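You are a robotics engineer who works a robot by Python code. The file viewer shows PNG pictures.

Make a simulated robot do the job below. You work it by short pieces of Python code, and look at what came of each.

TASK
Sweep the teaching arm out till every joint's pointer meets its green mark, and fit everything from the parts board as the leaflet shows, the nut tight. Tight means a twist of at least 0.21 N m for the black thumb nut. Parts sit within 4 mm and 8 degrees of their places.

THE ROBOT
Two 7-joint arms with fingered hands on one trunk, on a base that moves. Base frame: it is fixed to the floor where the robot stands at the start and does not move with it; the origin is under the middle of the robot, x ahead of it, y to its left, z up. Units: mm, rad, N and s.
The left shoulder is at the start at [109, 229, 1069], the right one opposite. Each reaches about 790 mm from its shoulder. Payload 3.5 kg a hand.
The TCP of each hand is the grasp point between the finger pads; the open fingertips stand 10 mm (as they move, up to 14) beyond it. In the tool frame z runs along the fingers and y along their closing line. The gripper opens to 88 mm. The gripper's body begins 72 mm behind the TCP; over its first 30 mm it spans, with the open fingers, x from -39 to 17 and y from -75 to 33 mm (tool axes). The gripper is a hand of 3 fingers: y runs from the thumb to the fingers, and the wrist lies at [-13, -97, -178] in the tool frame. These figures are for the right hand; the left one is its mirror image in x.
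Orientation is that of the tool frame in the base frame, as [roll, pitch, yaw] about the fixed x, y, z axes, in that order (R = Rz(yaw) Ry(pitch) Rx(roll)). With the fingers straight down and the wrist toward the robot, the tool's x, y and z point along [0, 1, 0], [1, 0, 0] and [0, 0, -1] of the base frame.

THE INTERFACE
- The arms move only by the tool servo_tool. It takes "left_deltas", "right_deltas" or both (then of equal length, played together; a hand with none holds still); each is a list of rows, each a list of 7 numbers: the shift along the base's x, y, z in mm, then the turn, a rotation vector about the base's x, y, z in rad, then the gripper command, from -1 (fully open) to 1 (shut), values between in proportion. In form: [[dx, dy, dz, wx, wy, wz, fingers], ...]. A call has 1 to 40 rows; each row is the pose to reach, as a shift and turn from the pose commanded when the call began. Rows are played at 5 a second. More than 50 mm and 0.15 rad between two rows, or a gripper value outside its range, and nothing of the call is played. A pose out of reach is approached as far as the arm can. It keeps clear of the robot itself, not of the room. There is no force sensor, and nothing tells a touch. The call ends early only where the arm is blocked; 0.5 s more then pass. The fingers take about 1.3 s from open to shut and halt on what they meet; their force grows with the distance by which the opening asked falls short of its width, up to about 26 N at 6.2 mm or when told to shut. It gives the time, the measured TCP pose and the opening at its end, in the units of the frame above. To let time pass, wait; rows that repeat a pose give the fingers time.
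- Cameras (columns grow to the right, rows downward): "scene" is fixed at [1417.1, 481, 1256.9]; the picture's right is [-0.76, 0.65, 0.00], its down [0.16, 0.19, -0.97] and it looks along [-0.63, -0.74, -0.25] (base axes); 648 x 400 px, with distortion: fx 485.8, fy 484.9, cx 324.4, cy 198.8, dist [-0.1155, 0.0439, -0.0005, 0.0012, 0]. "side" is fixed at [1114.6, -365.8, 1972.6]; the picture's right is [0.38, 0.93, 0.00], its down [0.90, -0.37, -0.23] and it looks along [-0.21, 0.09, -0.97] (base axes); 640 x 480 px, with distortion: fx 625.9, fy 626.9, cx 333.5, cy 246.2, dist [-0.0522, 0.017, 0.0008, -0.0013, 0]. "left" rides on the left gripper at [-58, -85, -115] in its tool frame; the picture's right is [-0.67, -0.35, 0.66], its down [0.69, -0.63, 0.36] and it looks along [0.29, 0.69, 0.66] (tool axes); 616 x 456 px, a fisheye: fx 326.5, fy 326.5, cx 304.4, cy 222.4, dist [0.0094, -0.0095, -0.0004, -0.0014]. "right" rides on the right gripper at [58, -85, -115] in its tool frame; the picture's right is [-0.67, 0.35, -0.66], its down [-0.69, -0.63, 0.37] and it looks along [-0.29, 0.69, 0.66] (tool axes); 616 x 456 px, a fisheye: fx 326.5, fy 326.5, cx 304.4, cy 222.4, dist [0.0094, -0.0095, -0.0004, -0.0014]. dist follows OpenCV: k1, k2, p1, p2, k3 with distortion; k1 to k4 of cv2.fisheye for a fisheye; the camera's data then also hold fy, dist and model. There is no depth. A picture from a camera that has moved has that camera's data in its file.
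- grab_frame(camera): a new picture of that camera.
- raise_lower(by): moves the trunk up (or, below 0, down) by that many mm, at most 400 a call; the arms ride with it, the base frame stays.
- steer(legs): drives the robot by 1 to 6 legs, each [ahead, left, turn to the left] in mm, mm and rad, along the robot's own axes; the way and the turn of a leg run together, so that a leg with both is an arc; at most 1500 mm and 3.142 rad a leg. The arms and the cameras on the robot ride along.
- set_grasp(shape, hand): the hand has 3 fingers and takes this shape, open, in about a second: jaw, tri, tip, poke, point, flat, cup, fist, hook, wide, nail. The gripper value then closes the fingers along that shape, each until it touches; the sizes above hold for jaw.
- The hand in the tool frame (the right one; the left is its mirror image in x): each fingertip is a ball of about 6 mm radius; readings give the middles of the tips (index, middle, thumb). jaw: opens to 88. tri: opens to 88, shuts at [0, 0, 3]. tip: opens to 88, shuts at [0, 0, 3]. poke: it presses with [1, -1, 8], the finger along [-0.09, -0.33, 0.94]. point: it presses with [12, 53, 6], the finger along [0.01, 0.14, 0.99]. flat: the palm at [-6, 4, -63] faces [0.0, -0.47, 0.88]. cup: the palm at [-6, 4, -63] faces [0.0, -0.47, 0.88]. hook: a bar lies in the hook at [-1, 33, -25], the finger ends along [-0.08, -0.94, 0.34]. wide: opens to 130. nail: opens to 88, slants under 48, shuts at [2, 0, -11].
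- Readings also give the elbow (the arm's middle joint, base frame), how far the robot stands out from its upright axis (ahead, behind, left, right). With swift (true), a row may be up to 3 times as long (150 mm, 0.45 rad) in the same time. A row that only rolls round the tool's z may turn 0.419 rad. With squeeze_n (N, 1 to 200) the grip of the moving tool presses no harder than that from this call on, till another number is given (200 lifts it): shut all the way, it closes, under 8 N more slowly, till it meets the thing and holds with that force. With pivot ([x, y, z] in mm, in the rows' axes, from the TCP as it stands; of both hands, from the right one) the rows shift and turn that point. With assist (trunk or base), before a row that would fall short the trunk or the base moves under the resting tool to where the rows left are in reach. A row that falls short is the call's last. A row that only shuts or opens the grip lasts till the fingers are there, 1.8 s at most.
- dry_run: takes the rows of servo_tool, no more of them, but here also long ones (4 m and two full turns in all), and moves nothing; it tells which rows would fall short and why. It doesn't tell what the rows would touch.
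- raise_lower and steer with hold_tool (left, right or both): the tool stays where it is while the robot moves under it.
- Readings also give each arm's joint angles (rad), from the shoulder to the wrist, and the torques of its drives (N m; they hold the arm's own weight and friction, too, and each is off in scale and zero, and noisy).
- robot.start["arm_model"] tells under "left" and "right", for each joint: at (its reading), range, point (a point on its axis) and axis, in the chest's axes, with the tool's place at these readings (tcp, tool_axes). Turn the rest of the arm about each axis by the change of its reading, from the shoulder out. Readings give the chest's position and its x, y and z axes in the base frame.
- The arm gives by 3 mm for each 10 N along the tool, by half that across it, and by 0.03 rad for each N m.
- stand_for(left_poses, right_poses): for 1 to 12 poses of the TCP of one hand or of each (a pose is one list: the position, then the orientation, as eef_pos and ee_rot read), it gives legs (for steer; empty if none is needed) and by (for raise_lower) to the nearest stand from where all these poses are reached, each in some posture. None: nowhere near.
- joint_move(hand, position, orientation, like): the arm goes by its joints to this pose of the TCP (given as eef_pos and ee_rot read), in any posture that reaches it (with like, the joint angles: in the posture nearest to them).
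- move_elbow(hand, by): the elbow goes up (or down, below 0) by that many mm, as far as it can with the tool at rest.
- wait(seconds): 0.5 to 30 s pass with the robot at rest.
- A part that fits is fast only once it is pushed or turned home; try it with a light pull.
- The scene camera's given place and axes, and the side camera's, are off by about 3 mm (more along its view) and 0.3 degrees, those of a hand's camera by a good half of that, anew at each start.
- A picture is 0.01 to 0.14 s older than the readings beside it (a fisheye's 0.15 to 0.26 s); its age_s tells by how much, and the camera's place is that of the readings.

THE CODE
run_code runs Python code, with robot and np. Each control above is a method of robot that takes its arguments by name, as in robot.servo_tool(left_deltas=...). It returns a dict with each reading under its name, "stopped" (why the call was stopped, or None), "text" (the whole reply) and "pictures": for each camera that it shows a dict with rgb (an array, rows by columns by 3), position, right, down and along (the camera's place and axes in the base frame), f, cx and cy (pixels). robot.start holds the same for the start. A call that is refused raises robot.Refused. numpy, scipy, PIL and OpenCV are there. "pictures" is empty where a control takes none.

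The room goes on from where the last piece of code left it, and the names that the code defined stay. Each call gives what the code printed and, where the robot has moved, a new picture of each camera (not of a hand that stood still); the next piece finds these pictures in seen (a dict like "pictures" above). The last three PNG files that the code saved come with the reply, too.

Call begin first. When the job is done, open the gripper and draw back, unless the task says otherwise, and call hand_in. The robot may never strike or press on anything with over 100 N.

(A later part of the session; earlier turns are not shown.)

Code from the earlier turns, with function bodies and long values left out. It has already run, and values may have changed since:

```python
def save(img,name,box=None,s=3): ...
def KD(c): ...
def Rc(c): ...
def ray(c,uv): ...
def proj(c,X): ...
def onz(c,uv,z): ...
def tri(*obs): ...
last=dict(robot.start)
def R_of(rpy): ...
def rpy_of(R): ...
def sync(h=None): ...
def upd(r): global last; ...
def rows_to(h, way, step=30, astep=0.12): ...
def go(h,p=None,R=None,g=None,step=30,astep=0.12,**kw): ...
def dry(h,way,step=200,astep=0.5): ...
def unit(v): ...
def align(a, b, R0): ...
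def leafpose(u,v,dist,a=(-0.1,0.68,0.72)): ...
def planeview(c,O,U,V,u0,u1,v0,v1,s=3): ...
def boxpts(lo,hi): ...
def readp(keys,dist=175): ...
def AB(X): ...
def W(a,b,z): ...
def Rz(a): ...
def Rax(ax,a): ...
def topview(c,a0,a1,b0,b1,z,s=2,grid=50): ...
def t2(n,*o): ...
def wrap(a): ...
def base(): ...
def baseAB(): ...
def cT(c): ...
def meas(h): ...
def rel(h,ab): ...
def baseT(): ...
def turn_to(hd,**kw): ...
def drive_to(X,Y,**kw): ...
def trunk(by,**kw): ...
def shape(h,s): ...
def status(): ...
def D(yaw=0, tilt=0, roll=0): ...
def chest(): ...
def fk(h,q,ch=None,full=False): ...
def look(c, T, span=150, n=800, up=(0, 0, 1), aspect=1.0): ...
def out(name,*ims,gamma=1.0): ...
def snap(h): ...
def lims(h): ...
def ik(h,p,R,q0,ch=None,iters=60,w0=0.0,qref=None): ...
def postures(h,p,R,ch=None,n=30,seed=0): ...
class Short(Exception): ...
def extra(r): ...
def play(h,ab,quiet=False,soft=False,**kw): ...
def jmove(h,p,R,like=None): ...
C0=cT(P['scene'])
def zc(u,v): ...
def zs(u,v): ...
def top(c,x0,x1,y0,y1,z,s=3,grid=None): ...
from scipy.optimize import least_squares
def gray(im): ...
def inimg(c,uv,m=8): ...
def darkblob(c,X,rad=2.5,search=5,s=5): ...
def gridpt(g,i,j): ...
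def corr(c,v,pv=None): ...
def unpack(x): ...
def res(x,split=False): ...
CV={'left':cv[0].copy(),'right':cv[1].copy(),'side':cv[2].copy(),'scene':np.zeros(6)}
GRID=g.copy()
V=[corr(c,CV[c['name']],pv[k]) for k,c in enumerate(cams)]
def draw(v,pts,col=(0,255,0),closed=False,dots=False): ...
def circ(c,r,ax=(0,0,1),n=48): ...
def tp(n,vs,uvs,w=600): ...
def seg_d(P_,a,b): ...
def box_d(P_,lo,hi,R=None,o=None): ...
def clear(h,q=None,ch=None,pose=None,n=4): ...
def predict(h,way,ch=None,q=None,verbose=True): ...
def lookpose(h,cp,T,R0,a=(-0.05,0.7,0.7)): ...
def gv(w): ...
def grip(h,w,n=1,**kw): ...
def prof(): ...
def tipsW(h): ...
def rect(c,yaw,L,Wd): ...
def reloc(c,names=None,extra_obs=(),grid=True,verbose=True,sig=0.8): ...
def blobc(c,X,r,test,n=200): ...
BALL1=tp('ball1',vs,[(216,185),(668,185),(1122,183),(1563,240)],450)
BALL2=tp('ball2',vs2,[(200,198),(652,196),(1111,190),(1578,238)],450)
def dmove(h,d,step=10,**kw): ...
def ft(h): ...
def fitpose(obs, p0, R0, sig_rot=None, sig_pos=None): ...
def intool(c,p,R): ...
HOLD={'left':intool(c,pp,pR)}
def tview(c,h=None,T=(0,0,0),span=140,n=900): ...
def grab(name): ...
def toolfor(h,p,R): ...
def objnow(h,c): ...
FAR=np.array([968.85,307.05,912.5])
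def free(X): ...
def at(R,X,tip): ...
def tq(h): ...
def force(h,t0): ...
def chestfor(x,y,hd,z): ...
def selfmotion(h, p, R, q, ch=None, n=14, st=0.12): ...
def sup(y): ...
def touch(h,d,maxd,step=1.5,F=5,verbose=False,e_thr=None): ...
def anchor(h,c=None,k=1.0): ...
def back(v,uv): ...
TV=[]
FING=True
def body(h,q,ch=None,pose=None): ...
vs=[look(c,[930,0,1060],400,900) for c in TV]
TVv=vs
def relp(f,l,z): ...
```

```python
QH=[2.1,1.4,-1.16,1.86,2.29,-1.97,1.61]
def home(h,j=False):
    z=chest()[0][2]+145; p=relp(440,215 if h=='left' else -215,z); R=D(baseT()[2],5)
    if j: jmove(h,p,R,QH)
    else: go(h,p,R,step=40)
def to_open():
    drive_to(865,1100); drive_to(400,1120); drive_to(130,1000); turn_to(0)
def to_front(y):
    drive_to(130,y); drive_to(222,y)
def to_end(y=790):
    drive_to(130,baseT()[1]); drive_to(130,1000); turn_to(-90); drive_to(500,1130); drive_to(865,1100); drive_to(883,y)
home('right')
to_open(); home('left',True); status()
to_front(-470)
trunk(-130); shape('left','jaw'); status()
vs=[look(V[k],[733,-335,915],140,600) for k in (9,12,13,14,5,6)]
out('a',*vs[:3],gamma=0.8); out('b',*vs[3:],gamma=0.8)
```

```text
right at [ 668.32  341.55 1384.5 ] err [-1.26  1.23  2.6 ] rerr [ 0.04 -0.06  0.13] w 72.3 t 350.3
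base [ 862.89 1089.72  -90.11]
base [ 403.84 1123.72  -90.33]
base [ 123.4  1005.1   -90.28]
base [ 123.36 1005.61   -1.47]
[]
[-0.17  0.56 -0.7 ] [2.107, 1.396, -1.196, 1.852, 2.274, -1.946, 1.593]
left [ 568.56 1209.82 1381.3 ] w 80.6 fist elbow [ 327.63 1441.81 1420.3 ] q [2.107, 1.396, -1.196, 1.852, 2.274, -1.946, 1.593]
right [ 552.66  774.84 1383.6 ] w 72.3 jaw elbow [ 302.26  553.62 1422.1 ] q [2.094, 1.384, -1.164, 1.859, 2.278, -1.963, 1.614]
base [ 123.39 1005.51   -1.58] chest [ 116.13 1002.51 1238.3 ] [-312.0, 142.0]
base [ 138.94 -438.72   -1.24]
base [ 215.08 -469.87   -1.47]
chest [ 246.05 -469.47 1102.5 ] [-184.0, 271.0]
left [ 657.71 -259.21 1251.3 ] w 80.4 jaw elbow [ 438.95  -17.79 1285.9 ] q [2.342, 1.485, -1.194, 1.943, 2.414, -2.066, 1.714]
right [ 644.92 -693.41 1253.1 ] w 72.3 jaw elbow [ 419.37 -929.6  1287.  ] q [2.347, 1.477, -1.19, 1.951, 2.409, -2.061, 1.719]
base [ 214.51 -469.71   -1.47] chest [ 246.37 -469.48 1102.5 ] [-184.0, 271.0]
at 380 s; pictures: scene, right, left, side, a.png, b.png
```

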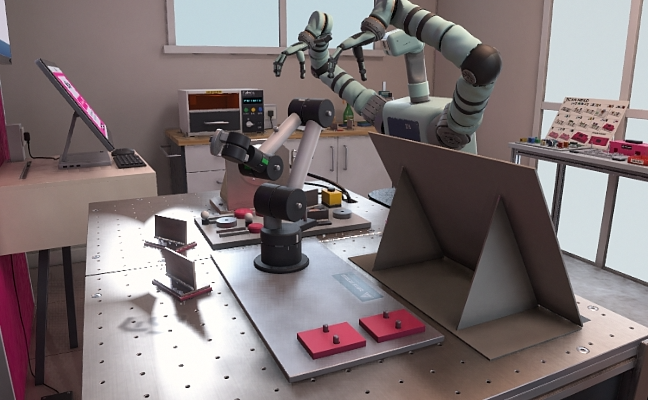

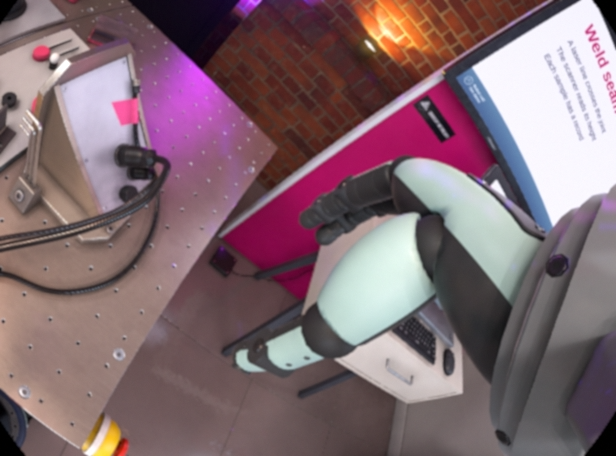

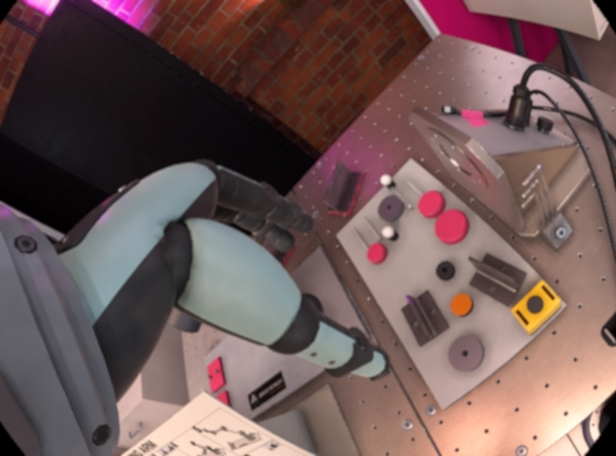

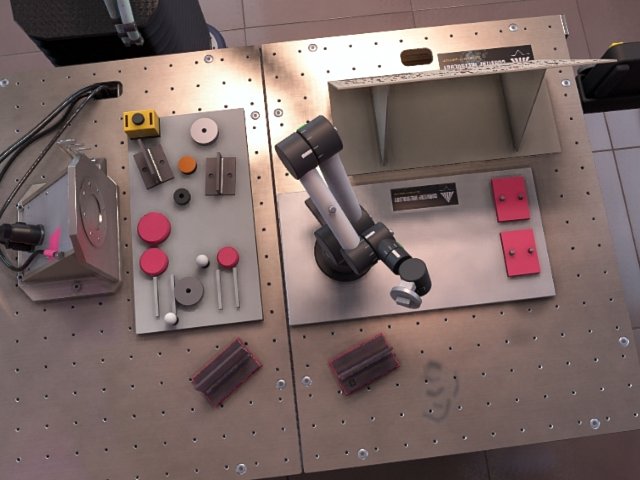

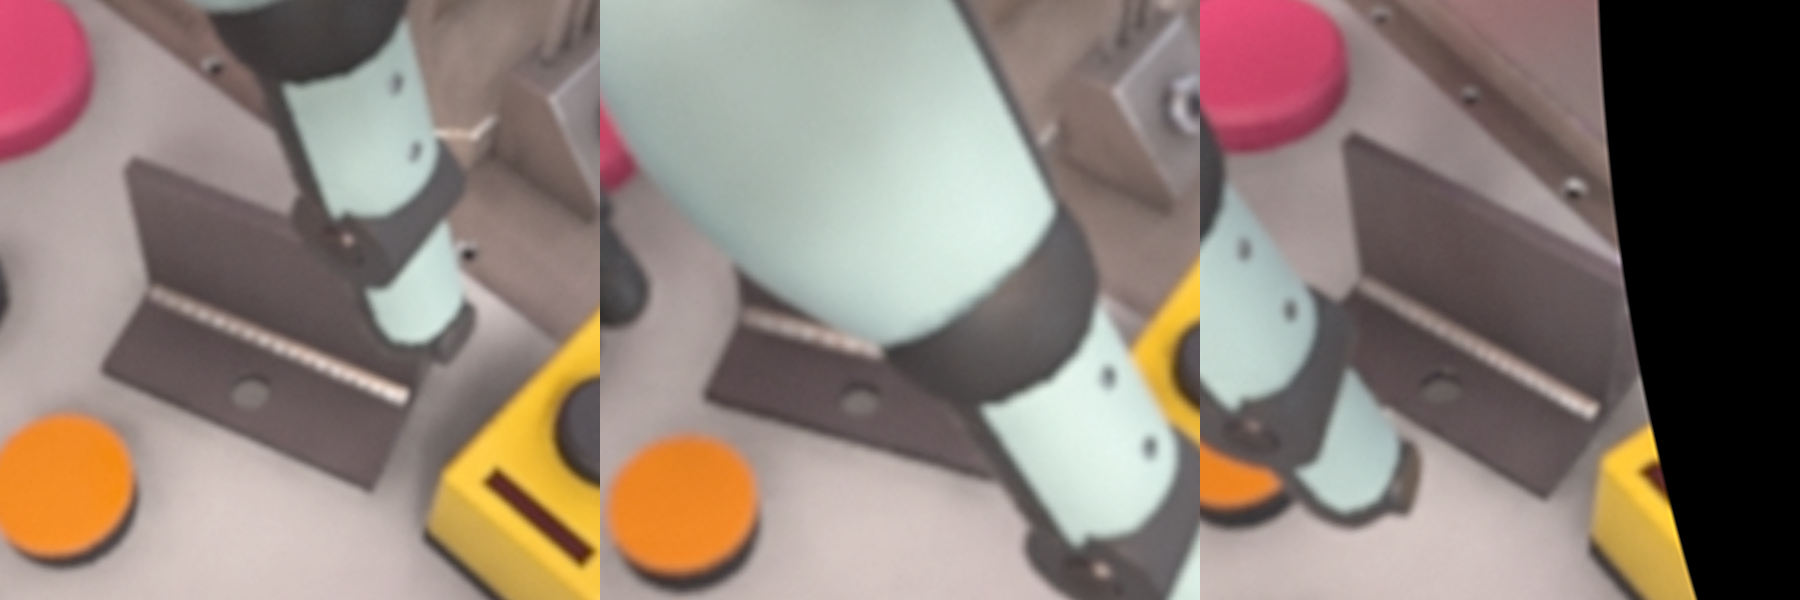

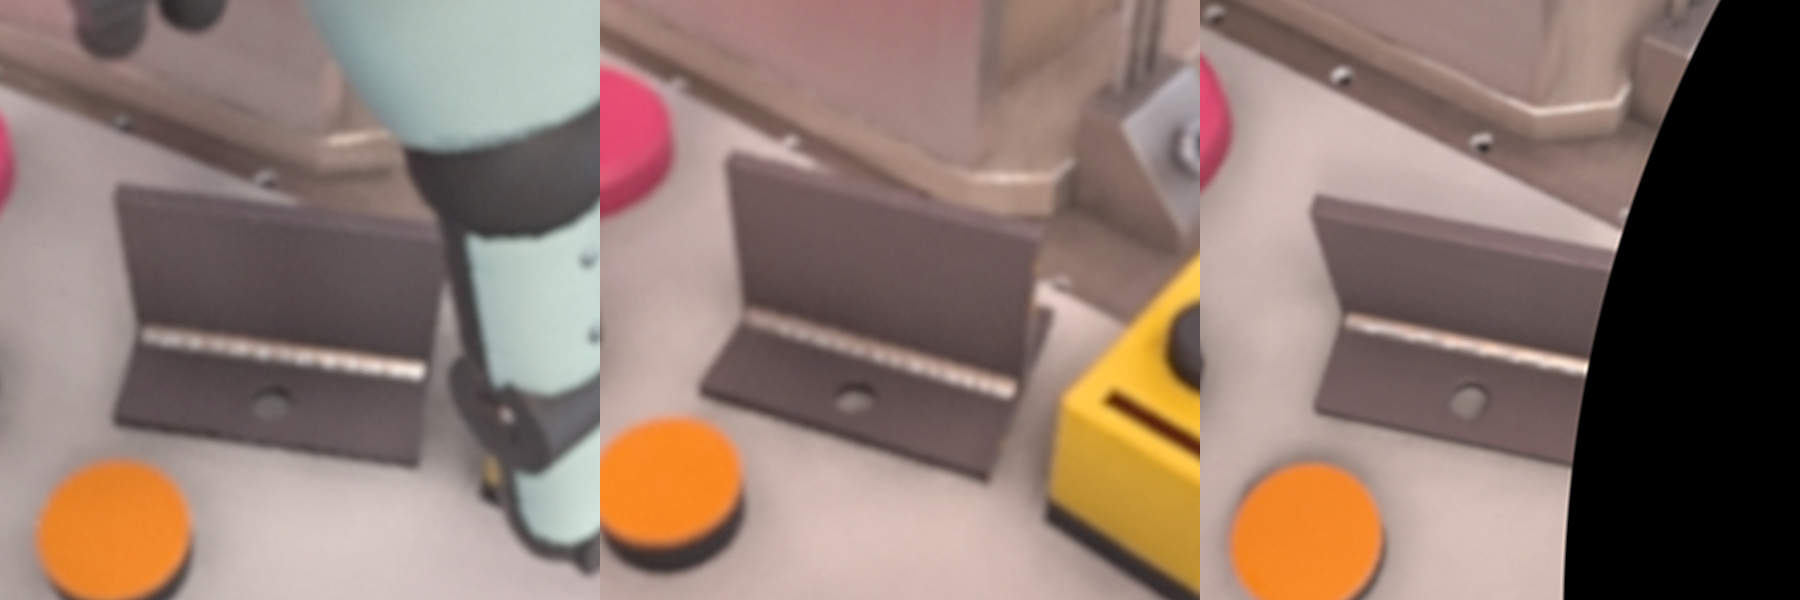

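```python
b1=tp('base far',vs,[(103,369),(706,395),None,(115,418),(700,388),(1316,407)])
b2=tp('base near',vs,[(374,488),None,(1549,494),(418,461),(988,476),None])
w1=tp('web far',vs,[(124,166),None,(1343,144),(116,195),(727,162),(1310,213)])
h1=tp('hole',vs,[(251,391),(860,397),(1441,386),(272,402),(855,397),(1470,400)])
print(np.linalg.norm(b1-b2),np.degrees(np.arctan2(*(b1-b2)[[1,0]])))
vs2=[look(V[k],[772,-212,910],120,600) for k in (9,10,5,6,8,17)]
out('a',*vs2[:3],gamma=0.8); out('b',*vs2[3:],gamma=0.8)
```

```text
base far [ 759.93 -294.68  899.85] [0.3, 0.6, 0.6, 1.2, 0.9]
base near [ 693.59 -318.48  897.23] [1.8, 1.9, 0.7, 1.9]
web far [ 767.98 -318.09  948.74] [4.5, 2.2, 2.4, 0.9, 4.0]
hole [ 729.34 -314.66  901.44] [0.4, 1.2, 1.2, 0.6, 1.1, 1.9]
70.5272099291106 19.738787086722454
at 380 s; pictures: a.png, b.png
```

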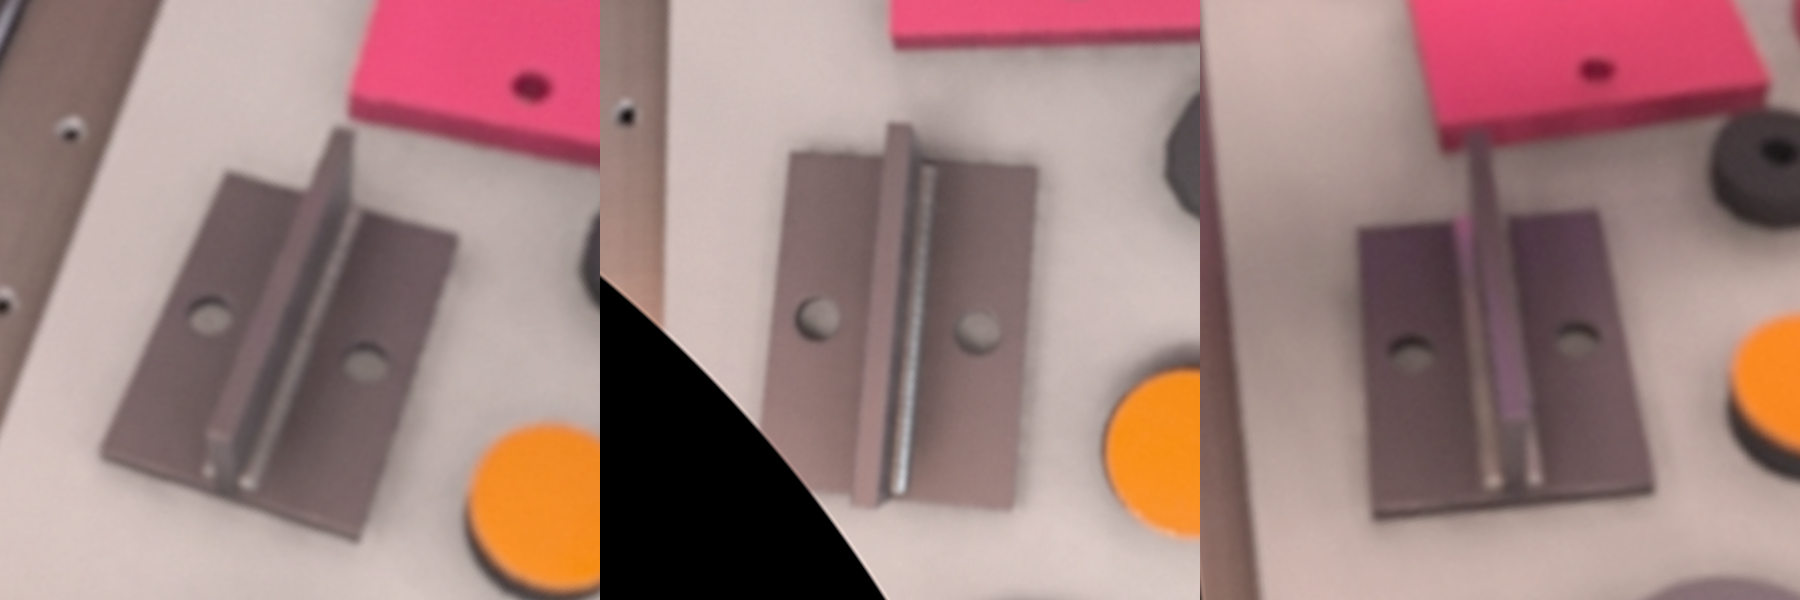

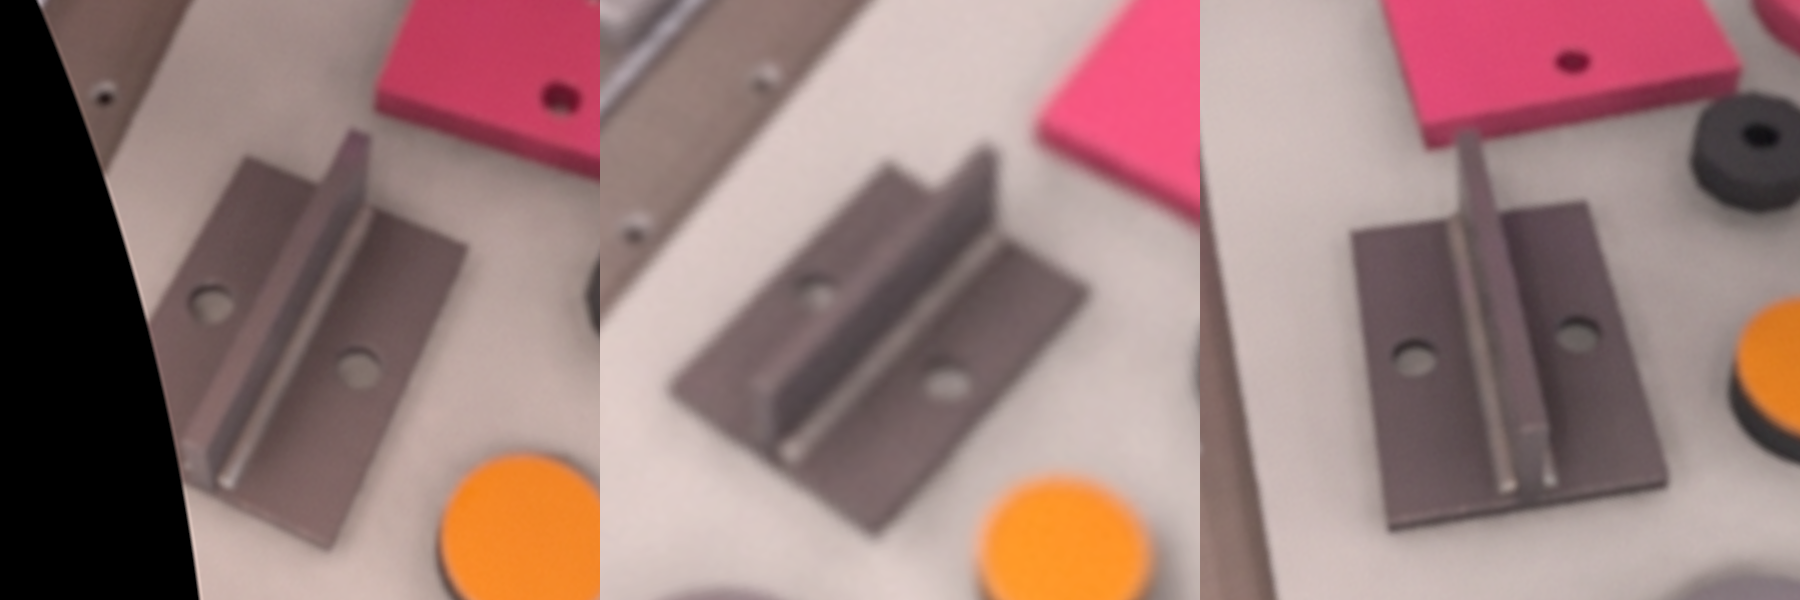

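```python
s1=tp('FL',vs2,[(227,171),(791,152),(1358,230),(247,154),(887,160),(1351,232)])
s2=tp('FR',vs2,[(459,235),(1039,167),(1599,210),(469,246),(1092,288),(1588,203)])
s3=tp('NL',vs2,[(101,451),None,(1373,512),None,(667,385),(1389,521)])
s4=tp('NR',vs2,[(358,536),(1014,508),(1655,486),(329,545),(874,534),(1668,479)])
sw1=tp('web far',vs2,[(342,127),(900,123),(1478,131),(360,130),(988,143),(1467,131)])
sw2=tp('web near',vs2,[(218,434),(864,505),(1517,414),(193,443),(762,381),(1533,429)])
sh1=tp('holeL',vs2,[(210,314),(818,318),(1411,352),(211,303),None,(1414,357)])
sh2=tp('holeR',vs2,[(366,361),(978,331),(1577,339),(359,367),(947,379),(1578,332)])
TS=(s1+s2+s3+s4)/4; TSyaw=np.degrees(np.arctan2(*(s1+s2-s3-s4)[[1,0]])); print(TS,TSyaw,np.linalg.norm(s1-s3),np.linalg.norm(s1-s2))
TTyaw=19.7; TT=h1+Rz(np.radians(TTyaw))@[0,-17,0]; TT[2]=900; print(TT)
R=D(-90+TTyaw)
predict('left',[([720,-320,1080],R),(TT+[0,0,100],R),(TT+[0,0,35],R)])
go('left',[720,-320,1080],R,gv(36),step=40); anchor('left')
go('left',TT+[0,0,75],R,step=20)
c=reloc(snap('left'),['nut','w2']); anchor('left',c,0.8)
v=look(c,TT+[0,0,25],160,900); out('a',v,gamma=0.8); print(clear('left'))
```

```text
FL [ 805.84 -187.2   900.29] [0.4, 1.2, 1.7, 1.2, 2.0, 0.2]
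FR [ 800.93 -240.35  900.18] [1.6, 0.6, 0.2, 1.2, 2.0, 2.3]
NL [ 735.03 -180.75  900.09] [1.4, 2.4, 1.3, 1.9]
NR [ 730.15 -233.57  899.25] [0.7, 3.6, 0.3, 2.5, 1.9, 1.1]
web far [ 802.82 -213.48  927.6 ] [0.9, 2.5, 1.8, 0.5, 3.4, 1.5]
web near [ 732.52 -206.96  927.12] [0.0, 2.7, 1.0, 2.1, 3.6, 3.3]
holeL [ 769.56 -193.42  900.38] [0.8, 1.5, 1.3, 1.4, 0.5]
holeR [ 766.29 -227.13  900.69] [0.7, 1.2, 0.9, 1.6, 0.6, 0.8]
[ 767.99 -210.47  899.95] -5.339565475358985 71.10620024248564 53.37115789129157
[ 735.07 -330.67  900.  ]
pred left err 0.0 margin 0.45 q [ 1.32  1.18 -0.98  1.83  2.07 -1.2   0.  ] elbow [ 524.32  -20.48 1094.18] [(4, 'fingers', 'fixture'), (27, 'palm', 'fixture'), (37, 'fingers', 'table'), (42, 'thumb', 'table')]
left at [ 724.84 -320.79 1077.1 ] err [ 4.84 -0.79 -2.9 ] rerr [-0.34  0.   -0.14] w 35.6 t 383.7
left at [ 732.97 -330.74  977.4 ] err [-2.1  -0.07  2.4 ] rerr [ 0.24 -0.22 -0.14] w 35.6 t 385.5
reloc n 12 [-0.23 -0.39 -0.82] [ 0.12 -0.02 -0.04] rms 0.2035071932558326 tcp [ 733.1  -331.52  976.9 ] tcp-cmd [-1.98 -0.85  1.9 ]
[(26, 'fingers', 'fixture'), (30, 'palm', 'fixture'), (83, 'fingers', 'table'), (87, 'thumb', 'table')]
at 386 s; pictures: scene, left, side, a.png
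```

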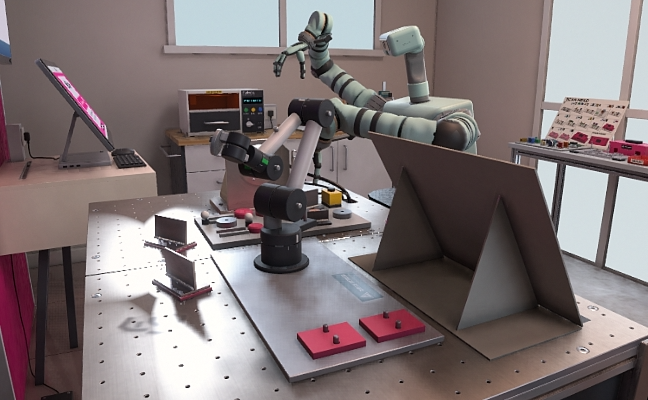

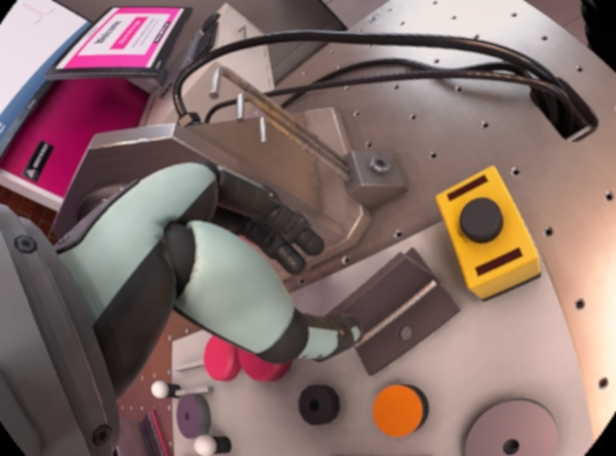

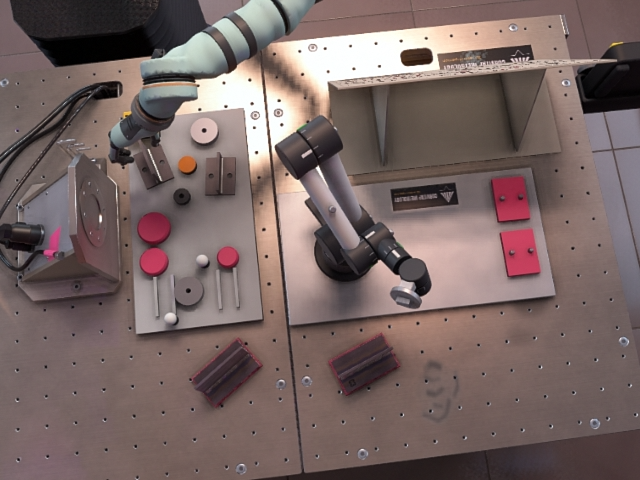

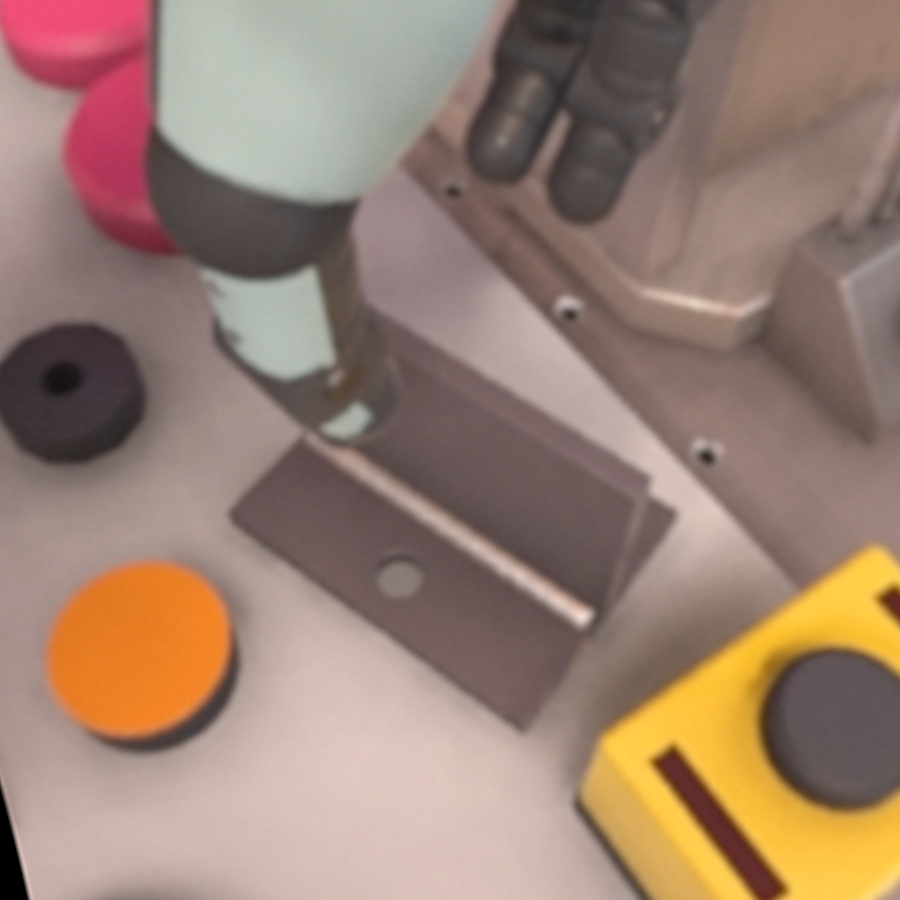

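```python
TL,TW=35.5,26.7
pp,pR=fitpose([(v,(-TW,TL,0),(231,511)),(v,(-TW,-TL,0),(521,724)),(v,(TW,-TL,0),(678,512)),(v,(-17,0,0),(400,576)),(v,(2.5,-TL,49),(651,479))],TT,Rz(np.radians(-70.3)),sig_rot=[0.3,0.3,10],sig_pos=[5,5,0.5])
yaw=np.degrees(rpy_of(pR))[2]
go('left',pp+pR@[0,-1,55],D(yaw),gv(26),step=10); go('left',pp+pR@[0,-1,34],step=8); ft('left')
grip('left',0,1,squeeze_n=20); ft('left')
dmove('left',[0,0,20],step=5); ft('left')
c=snap('left'); v=tview(c,T=(0,0,20),span=150); out('a',v,gamma=0.8)
```

```text
fit p [ 735.38 -331.89  899.5 ] rpy [  0.16  -0.49 -72.04] res mm [0.23 0.33 0.37 0.21 0.47]
left at [ 733.79 -330.3   955.  ] err [-0.35  1.5   0.51] rerr [-0.21 -0.01  0.46] w 25.7 t 387.0
left at [ 733.62 -330.45  933.8 ] err [-0.63  1.5   0.31] rerr [-0.21 -0.01  0.46] w 28.0 t 388.1
left tips [[-4.8, 19.1, 2.9], [8.9, 19.0, 2.8], [-0.4, -20.3, 1.7]] w 28.0 tq [15.27, 7.33, 4.94, 0.28, 0.22, 0.33, 0.05]
left at [ 733.73 -330.11  933.6 ] err [-0.52  1.84  0.11] rerr [-0.21 -0.01  0.46] w 3.2 t 390.5
left tips [[-3.7, 6.0, 2.7], [9.6, 7.8, 2.3], [0.0, -5.7, 2.5]] w 3.2 tq [15.13, 7.25, 5.74, -0.39, 0.09, 0.47, 0.01]
left at [ 734.02 -330.75  954.3 ] err [-0.23  1.2   0.81] rerr [-0.14  0.13  0.46] w 2.8 t 391.8
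left tips [[-1.9, 6.7, 3.4], [9.7, 8.0, 1.6], [2.1, -5.2, 1.6]] w 2.8 tq [16.82, 7.07, 5.72, 0.5, 0.23, 0.71, 0.05]
at 392 s; pictures: scene, left, side, a.png
```

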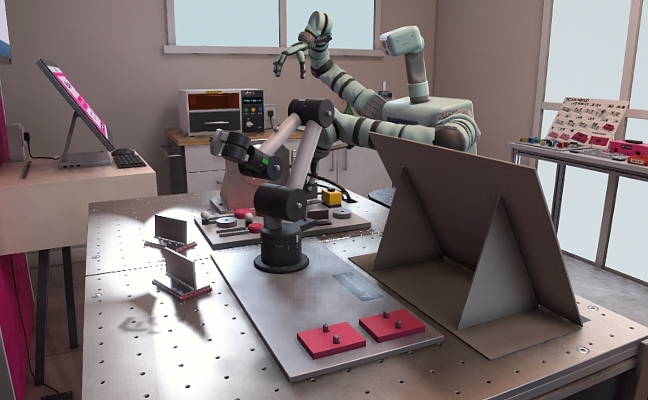

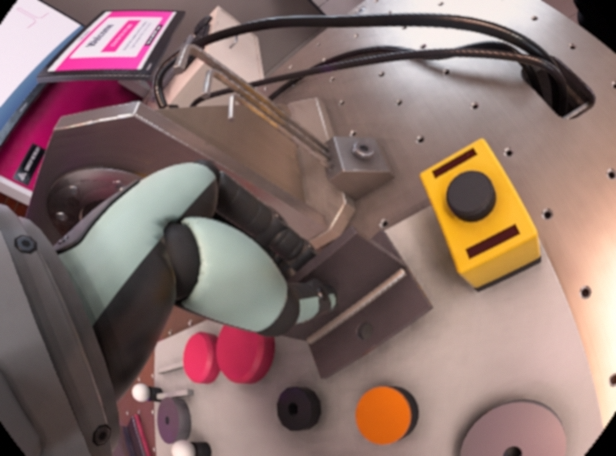

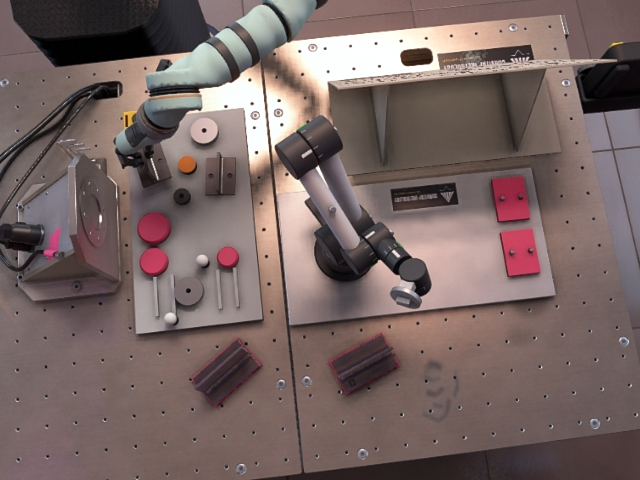

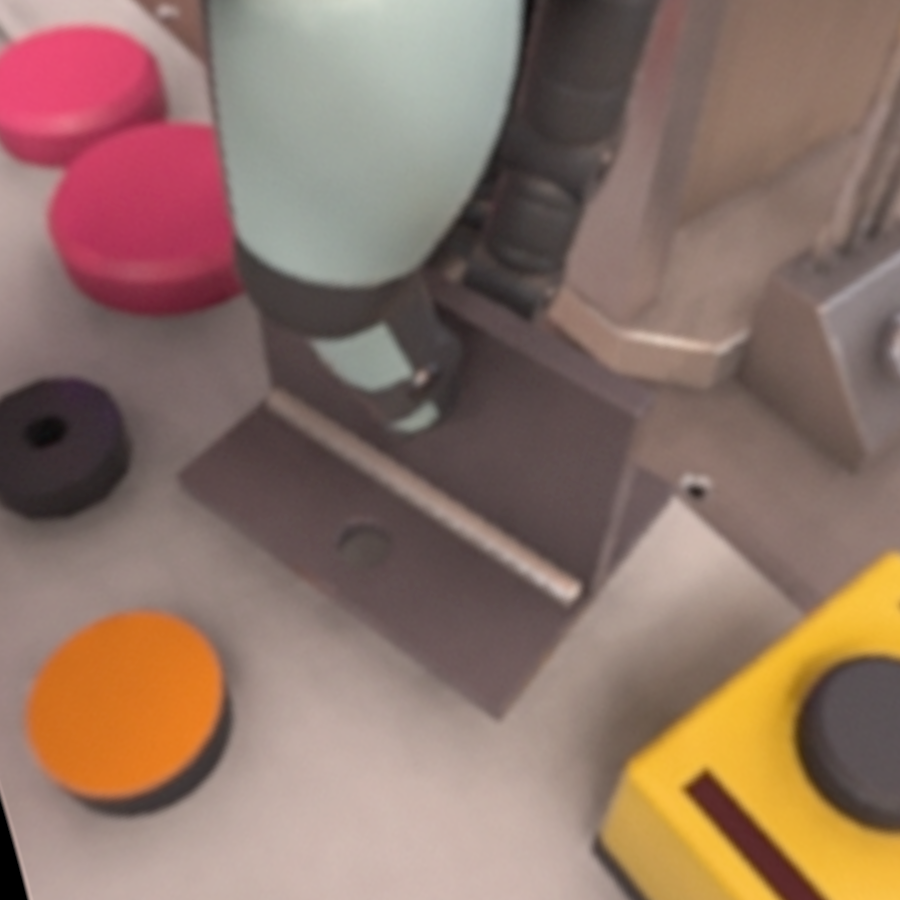

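```python
dmove('left',[-5,15,120],step=20); go('left',relp(440,215,1250),D(0,5),step=30,astep=0.1); ft('left')
trunk(130); to_end(800); ft('left')
go('left',[1030,330,1060],D(-90),step=35); anchor('left')
go('left',[1020,345,965],D(-90),step=20)
c=reloc(snap('left'),[]); v=tview(c,T=(-20,0,20),span=200,n=1200); out('a',v,gamma=0.8); ft('left')
```

```text
left at [ 729.03 -316.89 1073.2 ] err [-0.22  0.06 -0.29] rerr [-0.21 -0.01  0.46] w 2.9 t 394.0
left at [ 659.25 -265.33 1250.6 ] err [-0.64  0.74  0.6 ] rerr [-0.17  0.04  0.15] w 2.4 t 397.0
left tips [[-5.9, 6.7, 3.5], [9.6, 7.8, 3.5], [-0.2, -4.5, 2.3]] w 2.4 tq [10.58, -1.6, 3.93, -5.25, -0.43, 0.05, 0.08]
chest [ 205.56 -468.94 1238.3 ] [-314.0, 141.0]
base [ 127.88 -469.63   -1.01]
base [ 157.73 1033.9    -2.73]
base [ 153.73 1035.16  -89.88]
base [ 493.07 1126.57  -89.93]
base [ 857.26 1104.75  -90.45]
base [884.94 797.91 -90.22]
left tips [[-5.0, 7.5, 3.2], [8.8, 6.0, 2.4], [-5.4, -2.8, 0.5]] w 1.5 tq [13.77, 0.57, 4.72, -4.51, -0.36, 0.06, 0.15]
left at [1031.78  333.98 1059.2 ] err [ 1.78  3.98 -0.8 ] rerr [-0.38 -0.    0.14] w 0.6 t 423.0
left at [1019.21  344.54  967.4 ] err [-0.79 -0.46  2.4 ] rerr [-0.03  0.   -0.38] w 0.6 t 425.1
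reloc n 6 [-0.25 -0.47  0.06] [-0.    0.01  0.03] rms 0.12056274279308608 tcp [1018.85  344.61  967.05] tcp-cmd [-1.15 -0.39  2.05]
left tips [[-6.7, 5.7, 2.8], [10.0, 5.8, 2.2], [-0.6, -6.2, 1.5]] w 0.6 tq [16.69, 5.75, 5.09, 1.22, -0.38, -0.1, 0.15]
at 426 s; pictures: scene, right, left, side, a.png
```

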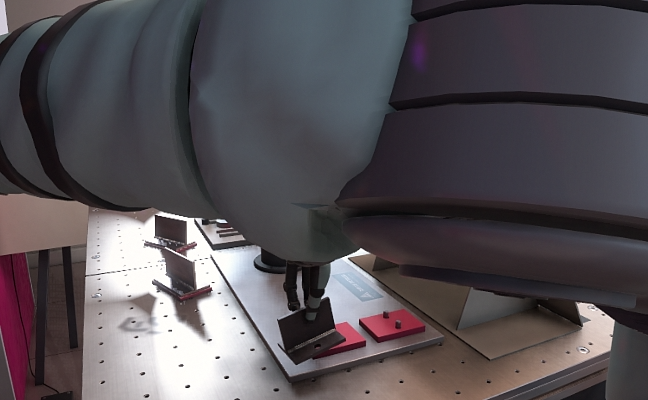

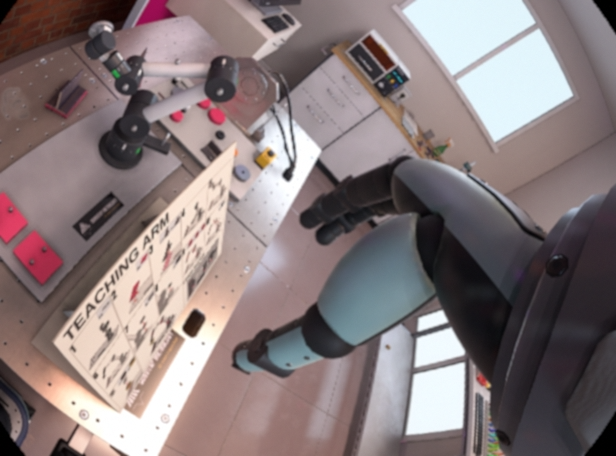

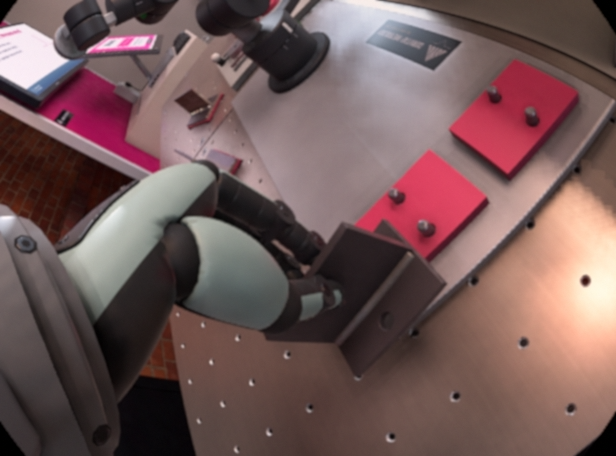

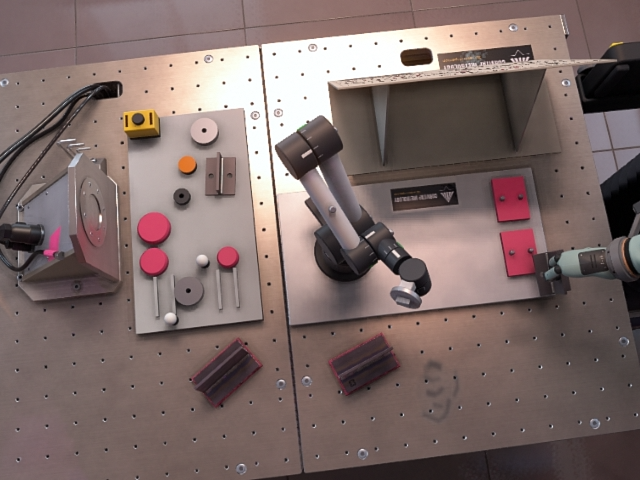

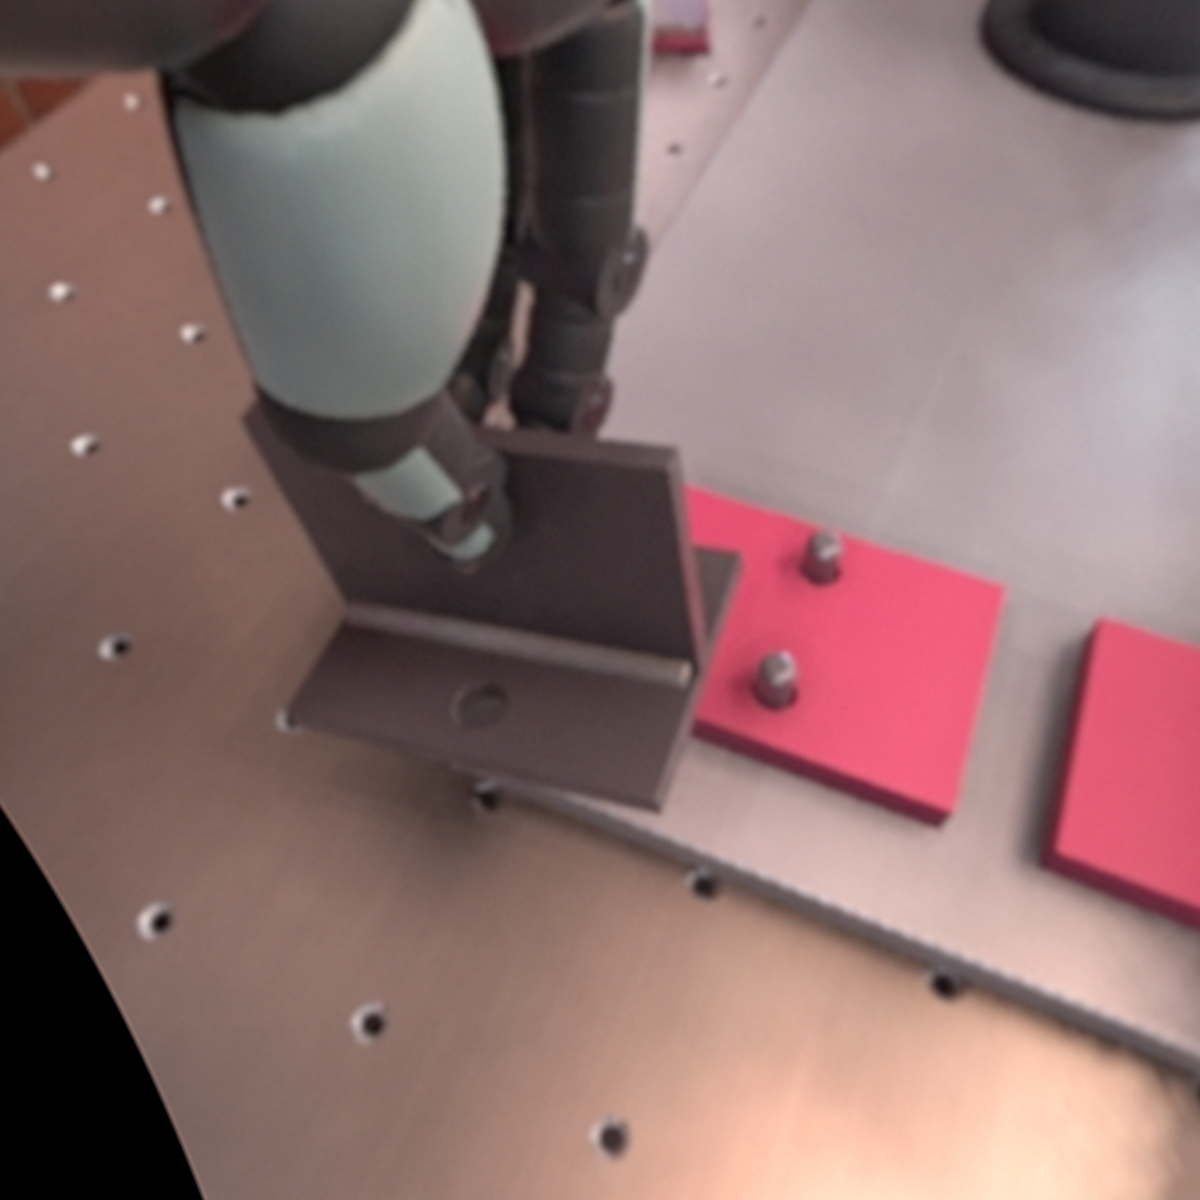

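```python
tp_,tR=c['tool']
pp,pR=fitpose([(v,(-TW,TL,0),(283,718)),(v,(-TW,-TL,0),(655,803)),(v,(TW,-TL,0),(736,551)),(v,(-17,0,0),(481,704)),(v,(2.5,-TL,49),(678,447)),(v,(-2.5,-TL,49),(668,468)),(v,(-2.5,TL,49),(241,422))],tp_+[0,0,-34],Rz(-np.pi/2))
HOLD['left']=intool(c,pp,pR); print(HOLD['left'])
c=reloc(c,[],[(np.array([968.85,290.15,912.5]),back(v,(826,541))),(np.array([968.85,323.9,912.5]),back(v,(778,661)))]); anchor('left',c,0.8)
p,R=toolfor('left',FAR+[0,0,3+15],Rz(-np.pi/2)); print(p,np.degrees(rpy_of(R))); predict('left',[(p,R)])
```

```text
fit p [1015.5   345.79  927.56] rpy [-10.18   2.69 -85.06] res mm [0.69 0.7  0.61 0.74 0.3  0.4  0.59]
(array([-3.39, -1.16, 39.49]), array([[ 0.09,  0.98,  0.18],
       [ 0.99, -0.1 ,  0.03],
       [ 0.05,  0.18, -0.98]]))
reloc n 8 [-0.02  0.03 -0.4 ] [ 0.02 -0.03 -0.  ] rms 0.3709274312641491 tcp [1018.83  344.64  966.65] tcp-cmd [-1.17 -0.36  1.65]
[965.05 307.45 969.97] [178.26 -10.43  -5.4 ]
pred left err 0.0 margin 0.48 q [ 1.45  0.72 -1.55  1.87  1.21 -1.62  1.98] elbow [1223.3   467.83 1231.66] [(70, 'fingers', 'table'), (74, 'thumb', 'table'), (134, 'palm', 'table'), (143, 'cam', 'leaflet')]
at 426 s; pictures: none, as the robot has not moved
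```

```python
vp=look(C0,[918,307,900],190,800)
o=[(np.array([968.85,290.15,912.5]),back(vp,(156,382))),(np.array([968.85,323.9,912.5]),back(vp,(222,446))),(np.array([868.85,290.0,912.5]),back(vp,(520,284))),(np.array([868.85,323.8,912.5]),back(vp,(595,343)))]
vsT=TVv
ES=tp('elbow stud',vsT,[(752,160),(1563,181),(564,187),(1533,106)],900)
WS=tp('wrist stud',vsT,[(351,438),(1327,368),(528,381),(1408,493)],900)
SS=tp('shoulder stud',vsT,[(487,586),(1429,560),(549,547),(1443,541)],900)
o+=[(ES,np.array(zc(800,131))),(WS,np.array(zc(593,349))),(SS,np.array(zc(680,502))),(BALL1,np.array(zc(476,552))),(BALL2,np.array(zc(300,540)))]
n0=len(o)
for i in range(16):
    for j in range(-11,13):
        X=gridpt(GRID,i,j); d=C0['position']-X
        if not free(X) or d[2]/np.linalg.norm(d)<0.42 or not inimg(C0,proj(C0,X),8): continue
        Y,con,rs=darkblob(C0,X,search=9)
        if Y is not None and con>0.2 and rs<0.15: o.append((X,proj(C0,Y)))
X=np.array([a for a,b in o]);U=np.array([b for a,b in o]); wt=np.r_[np.ones(n0),np.ones(len(o)-n0)*0.3]
s=least_squares(lambda v:np.r_[((proj(corr(C0,v),X)-U)*wt[:,None]).ravel()/0.3,v/[3,3,6,.006,.006,.006]],np.zeros(6),loss='soft_l1',x_scale=[1,1,1,.002,.002,.002])
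print(len(o),s.x[:3],np.degrees(s.x[3:])); print((proj(corr(C0,s.x),X)-U)[:n0].T,(proj(corr(C0,s.x),X)-U)[n0:].mean(0))
CV['scene']=s.x.copy(); C1=corr(C0,s.x)
Cn=grab('scene'); vc=look(Cn,pp+[0,0,15],130,900); v2=tview(c,T=(-5,0,25),span=110,n=900)
out('a',vc,v2,gamma=0.6)
```

```text
elbow stud [ 823.99   -8.86 1182.89] [1.2, 1.6, 2.3, 2.0]
wrist stud [ 954.49   59.37 1096.79] [2.2, 0.8, 3.3, 3.7]
shoulder stud [ 907.46   39.8  1017.56] [1.9, 2.0, 1.9, 3.3]
48 [1.93 0.73 2.69] [ 0.09  0.12 -0.35]
[[-0.19 -0.12  0.21  0.29 -0.12  0.11 -0.44 -0.18  0.23]
 [-0.14 -0.09 -0.03 -0.35  0.29  0.42  0.42 -1.32 -0.61]] [0.05 0.09]
at 426 s; pictures: a.png
```

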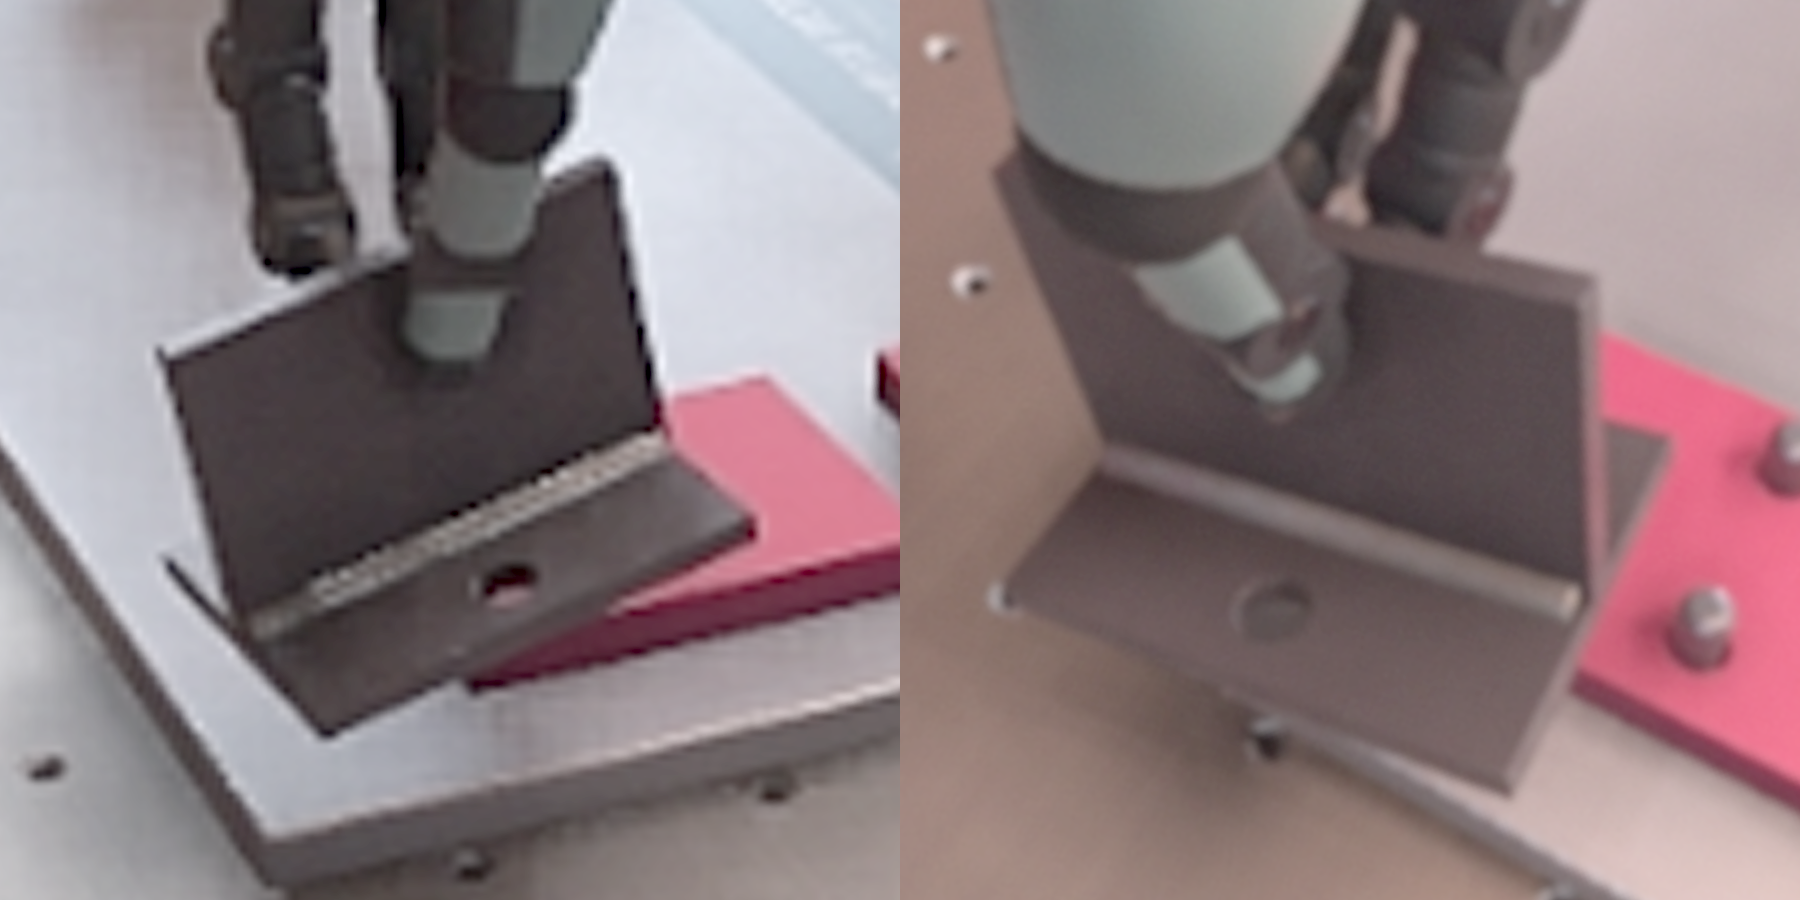

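```python
for n,a,b in [('hole',(505,584),(371,609)),('NR',(754,514),(604,785)),('NL',(322,718),(101,597)),('WL',(168,363),(95,178)),('WR',(613,172),(683,305))]:
    X,e=tri((vc,a),(v2,b)); print(n,pR.T@(X-pp),e)
WH=47.5
pp,pR=fitpose([(v2,(-TW,TL,0),(101,597)),(v2,(-TW,-TL,0),(604,785)),(v2,(TW,-TL,0),(768,436)),(v2,(-17,0,0),(371,609)),(v2,(-2.5,-TL,WH),(683,305)),(v2,(-2.5,TL,WH),(95,178)),
  (vc,(-17,0,0),(505,584)),(vc,(-TW,-TL,0),(754,514)),(vc,(-TW,TL,0),(322,718)),(vc,(-2.5,TL,WH),(168,363)),(vc,(-2.5,-TL,WH),(613,172)),(vc,(TW,TL,0),(167,551))],pp,pR)
HOLD['left']=intool(c,pp,pR)
p,R=toolfor('left',FAR+[0,0,3+15],Rz(-np.pi/2)); go('left',p,R,step=10,astep=0.05)
def Tmodel(p,R,H):
    T=lambda a:p+np.array(a,float)@R.T
    return [T([[TW,TL,0],[TW,-TL,0],[-TW,-TL,0],[-TW,TL,0],[TW,TL,0]]),T([[-2.5,TL,0],[-2.5,TL,H],[-2.5,-TL,H],[-2.5,-TL,0]]),T(circ([17,0,0],4.6)),T(circ([-17,0,0],4.6))]
def Tcheck(H,tgt):
    global c,vc,v2
    c=reloc(snap('left'),[]); o,oR=objnow('left',c); print('obj-target',o-tgt,np.degrees(rpy_of(oR)))
    vc=look(grab('scene'),o+[0,0,5],130,900); v2=tview(c,T=HOLD['left'][0]+[-5,0,-5],span=120,n=900)
    for v in (vc,v2):
        for l in Tmodel(o,oR,H): draw(v,l)
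        for dy in (17,-17): draw(v,circ(tgt+[0,dy,0],2.5),(255,255,0))
    out('a',vc,v2,gamma=0.6)
Tcheck(WH,FAR)
```

```text
hole [-17.1   -0.03   0.75] [0.5, 0.6]
NR [-28.38 -35.63   1.5 ] [1.3, 1.8]
NL [-27.58  34.95   0.06] [2.4, 2.6]
WL [-1.4  35.81 47.24] [0.3, 0.4]
WR [ -1.78 -35.56  47.83] [2.0, 3.0]
fit p [1014.94  346.26  928.26] rpy [-11.01   3.23 -85.83] res mm [1.16 0.93 0.52 0.57 0.89 0.42 0.51 0.19 0.47 0.47 0.46 0.95]
left at [965.52 308.88 970.7 ] err [0.32 1.56 1.75] rerr [-0.04  0.08  0.17] w 0.3 t 427.6
reloc n 2 [-0.79 -0.69 -0.21] [-0.01  0.01  0.01] rms 0.044478682184451 tcp [964.89 307.68 970.31] tcp-cmd [-0.32  0.36  1.36]
obj-target [-0.36  0.32 19.36] [ -0.06  -0.08 -89.86]
at 428 s; pictures: scene, left, side, a.png
```

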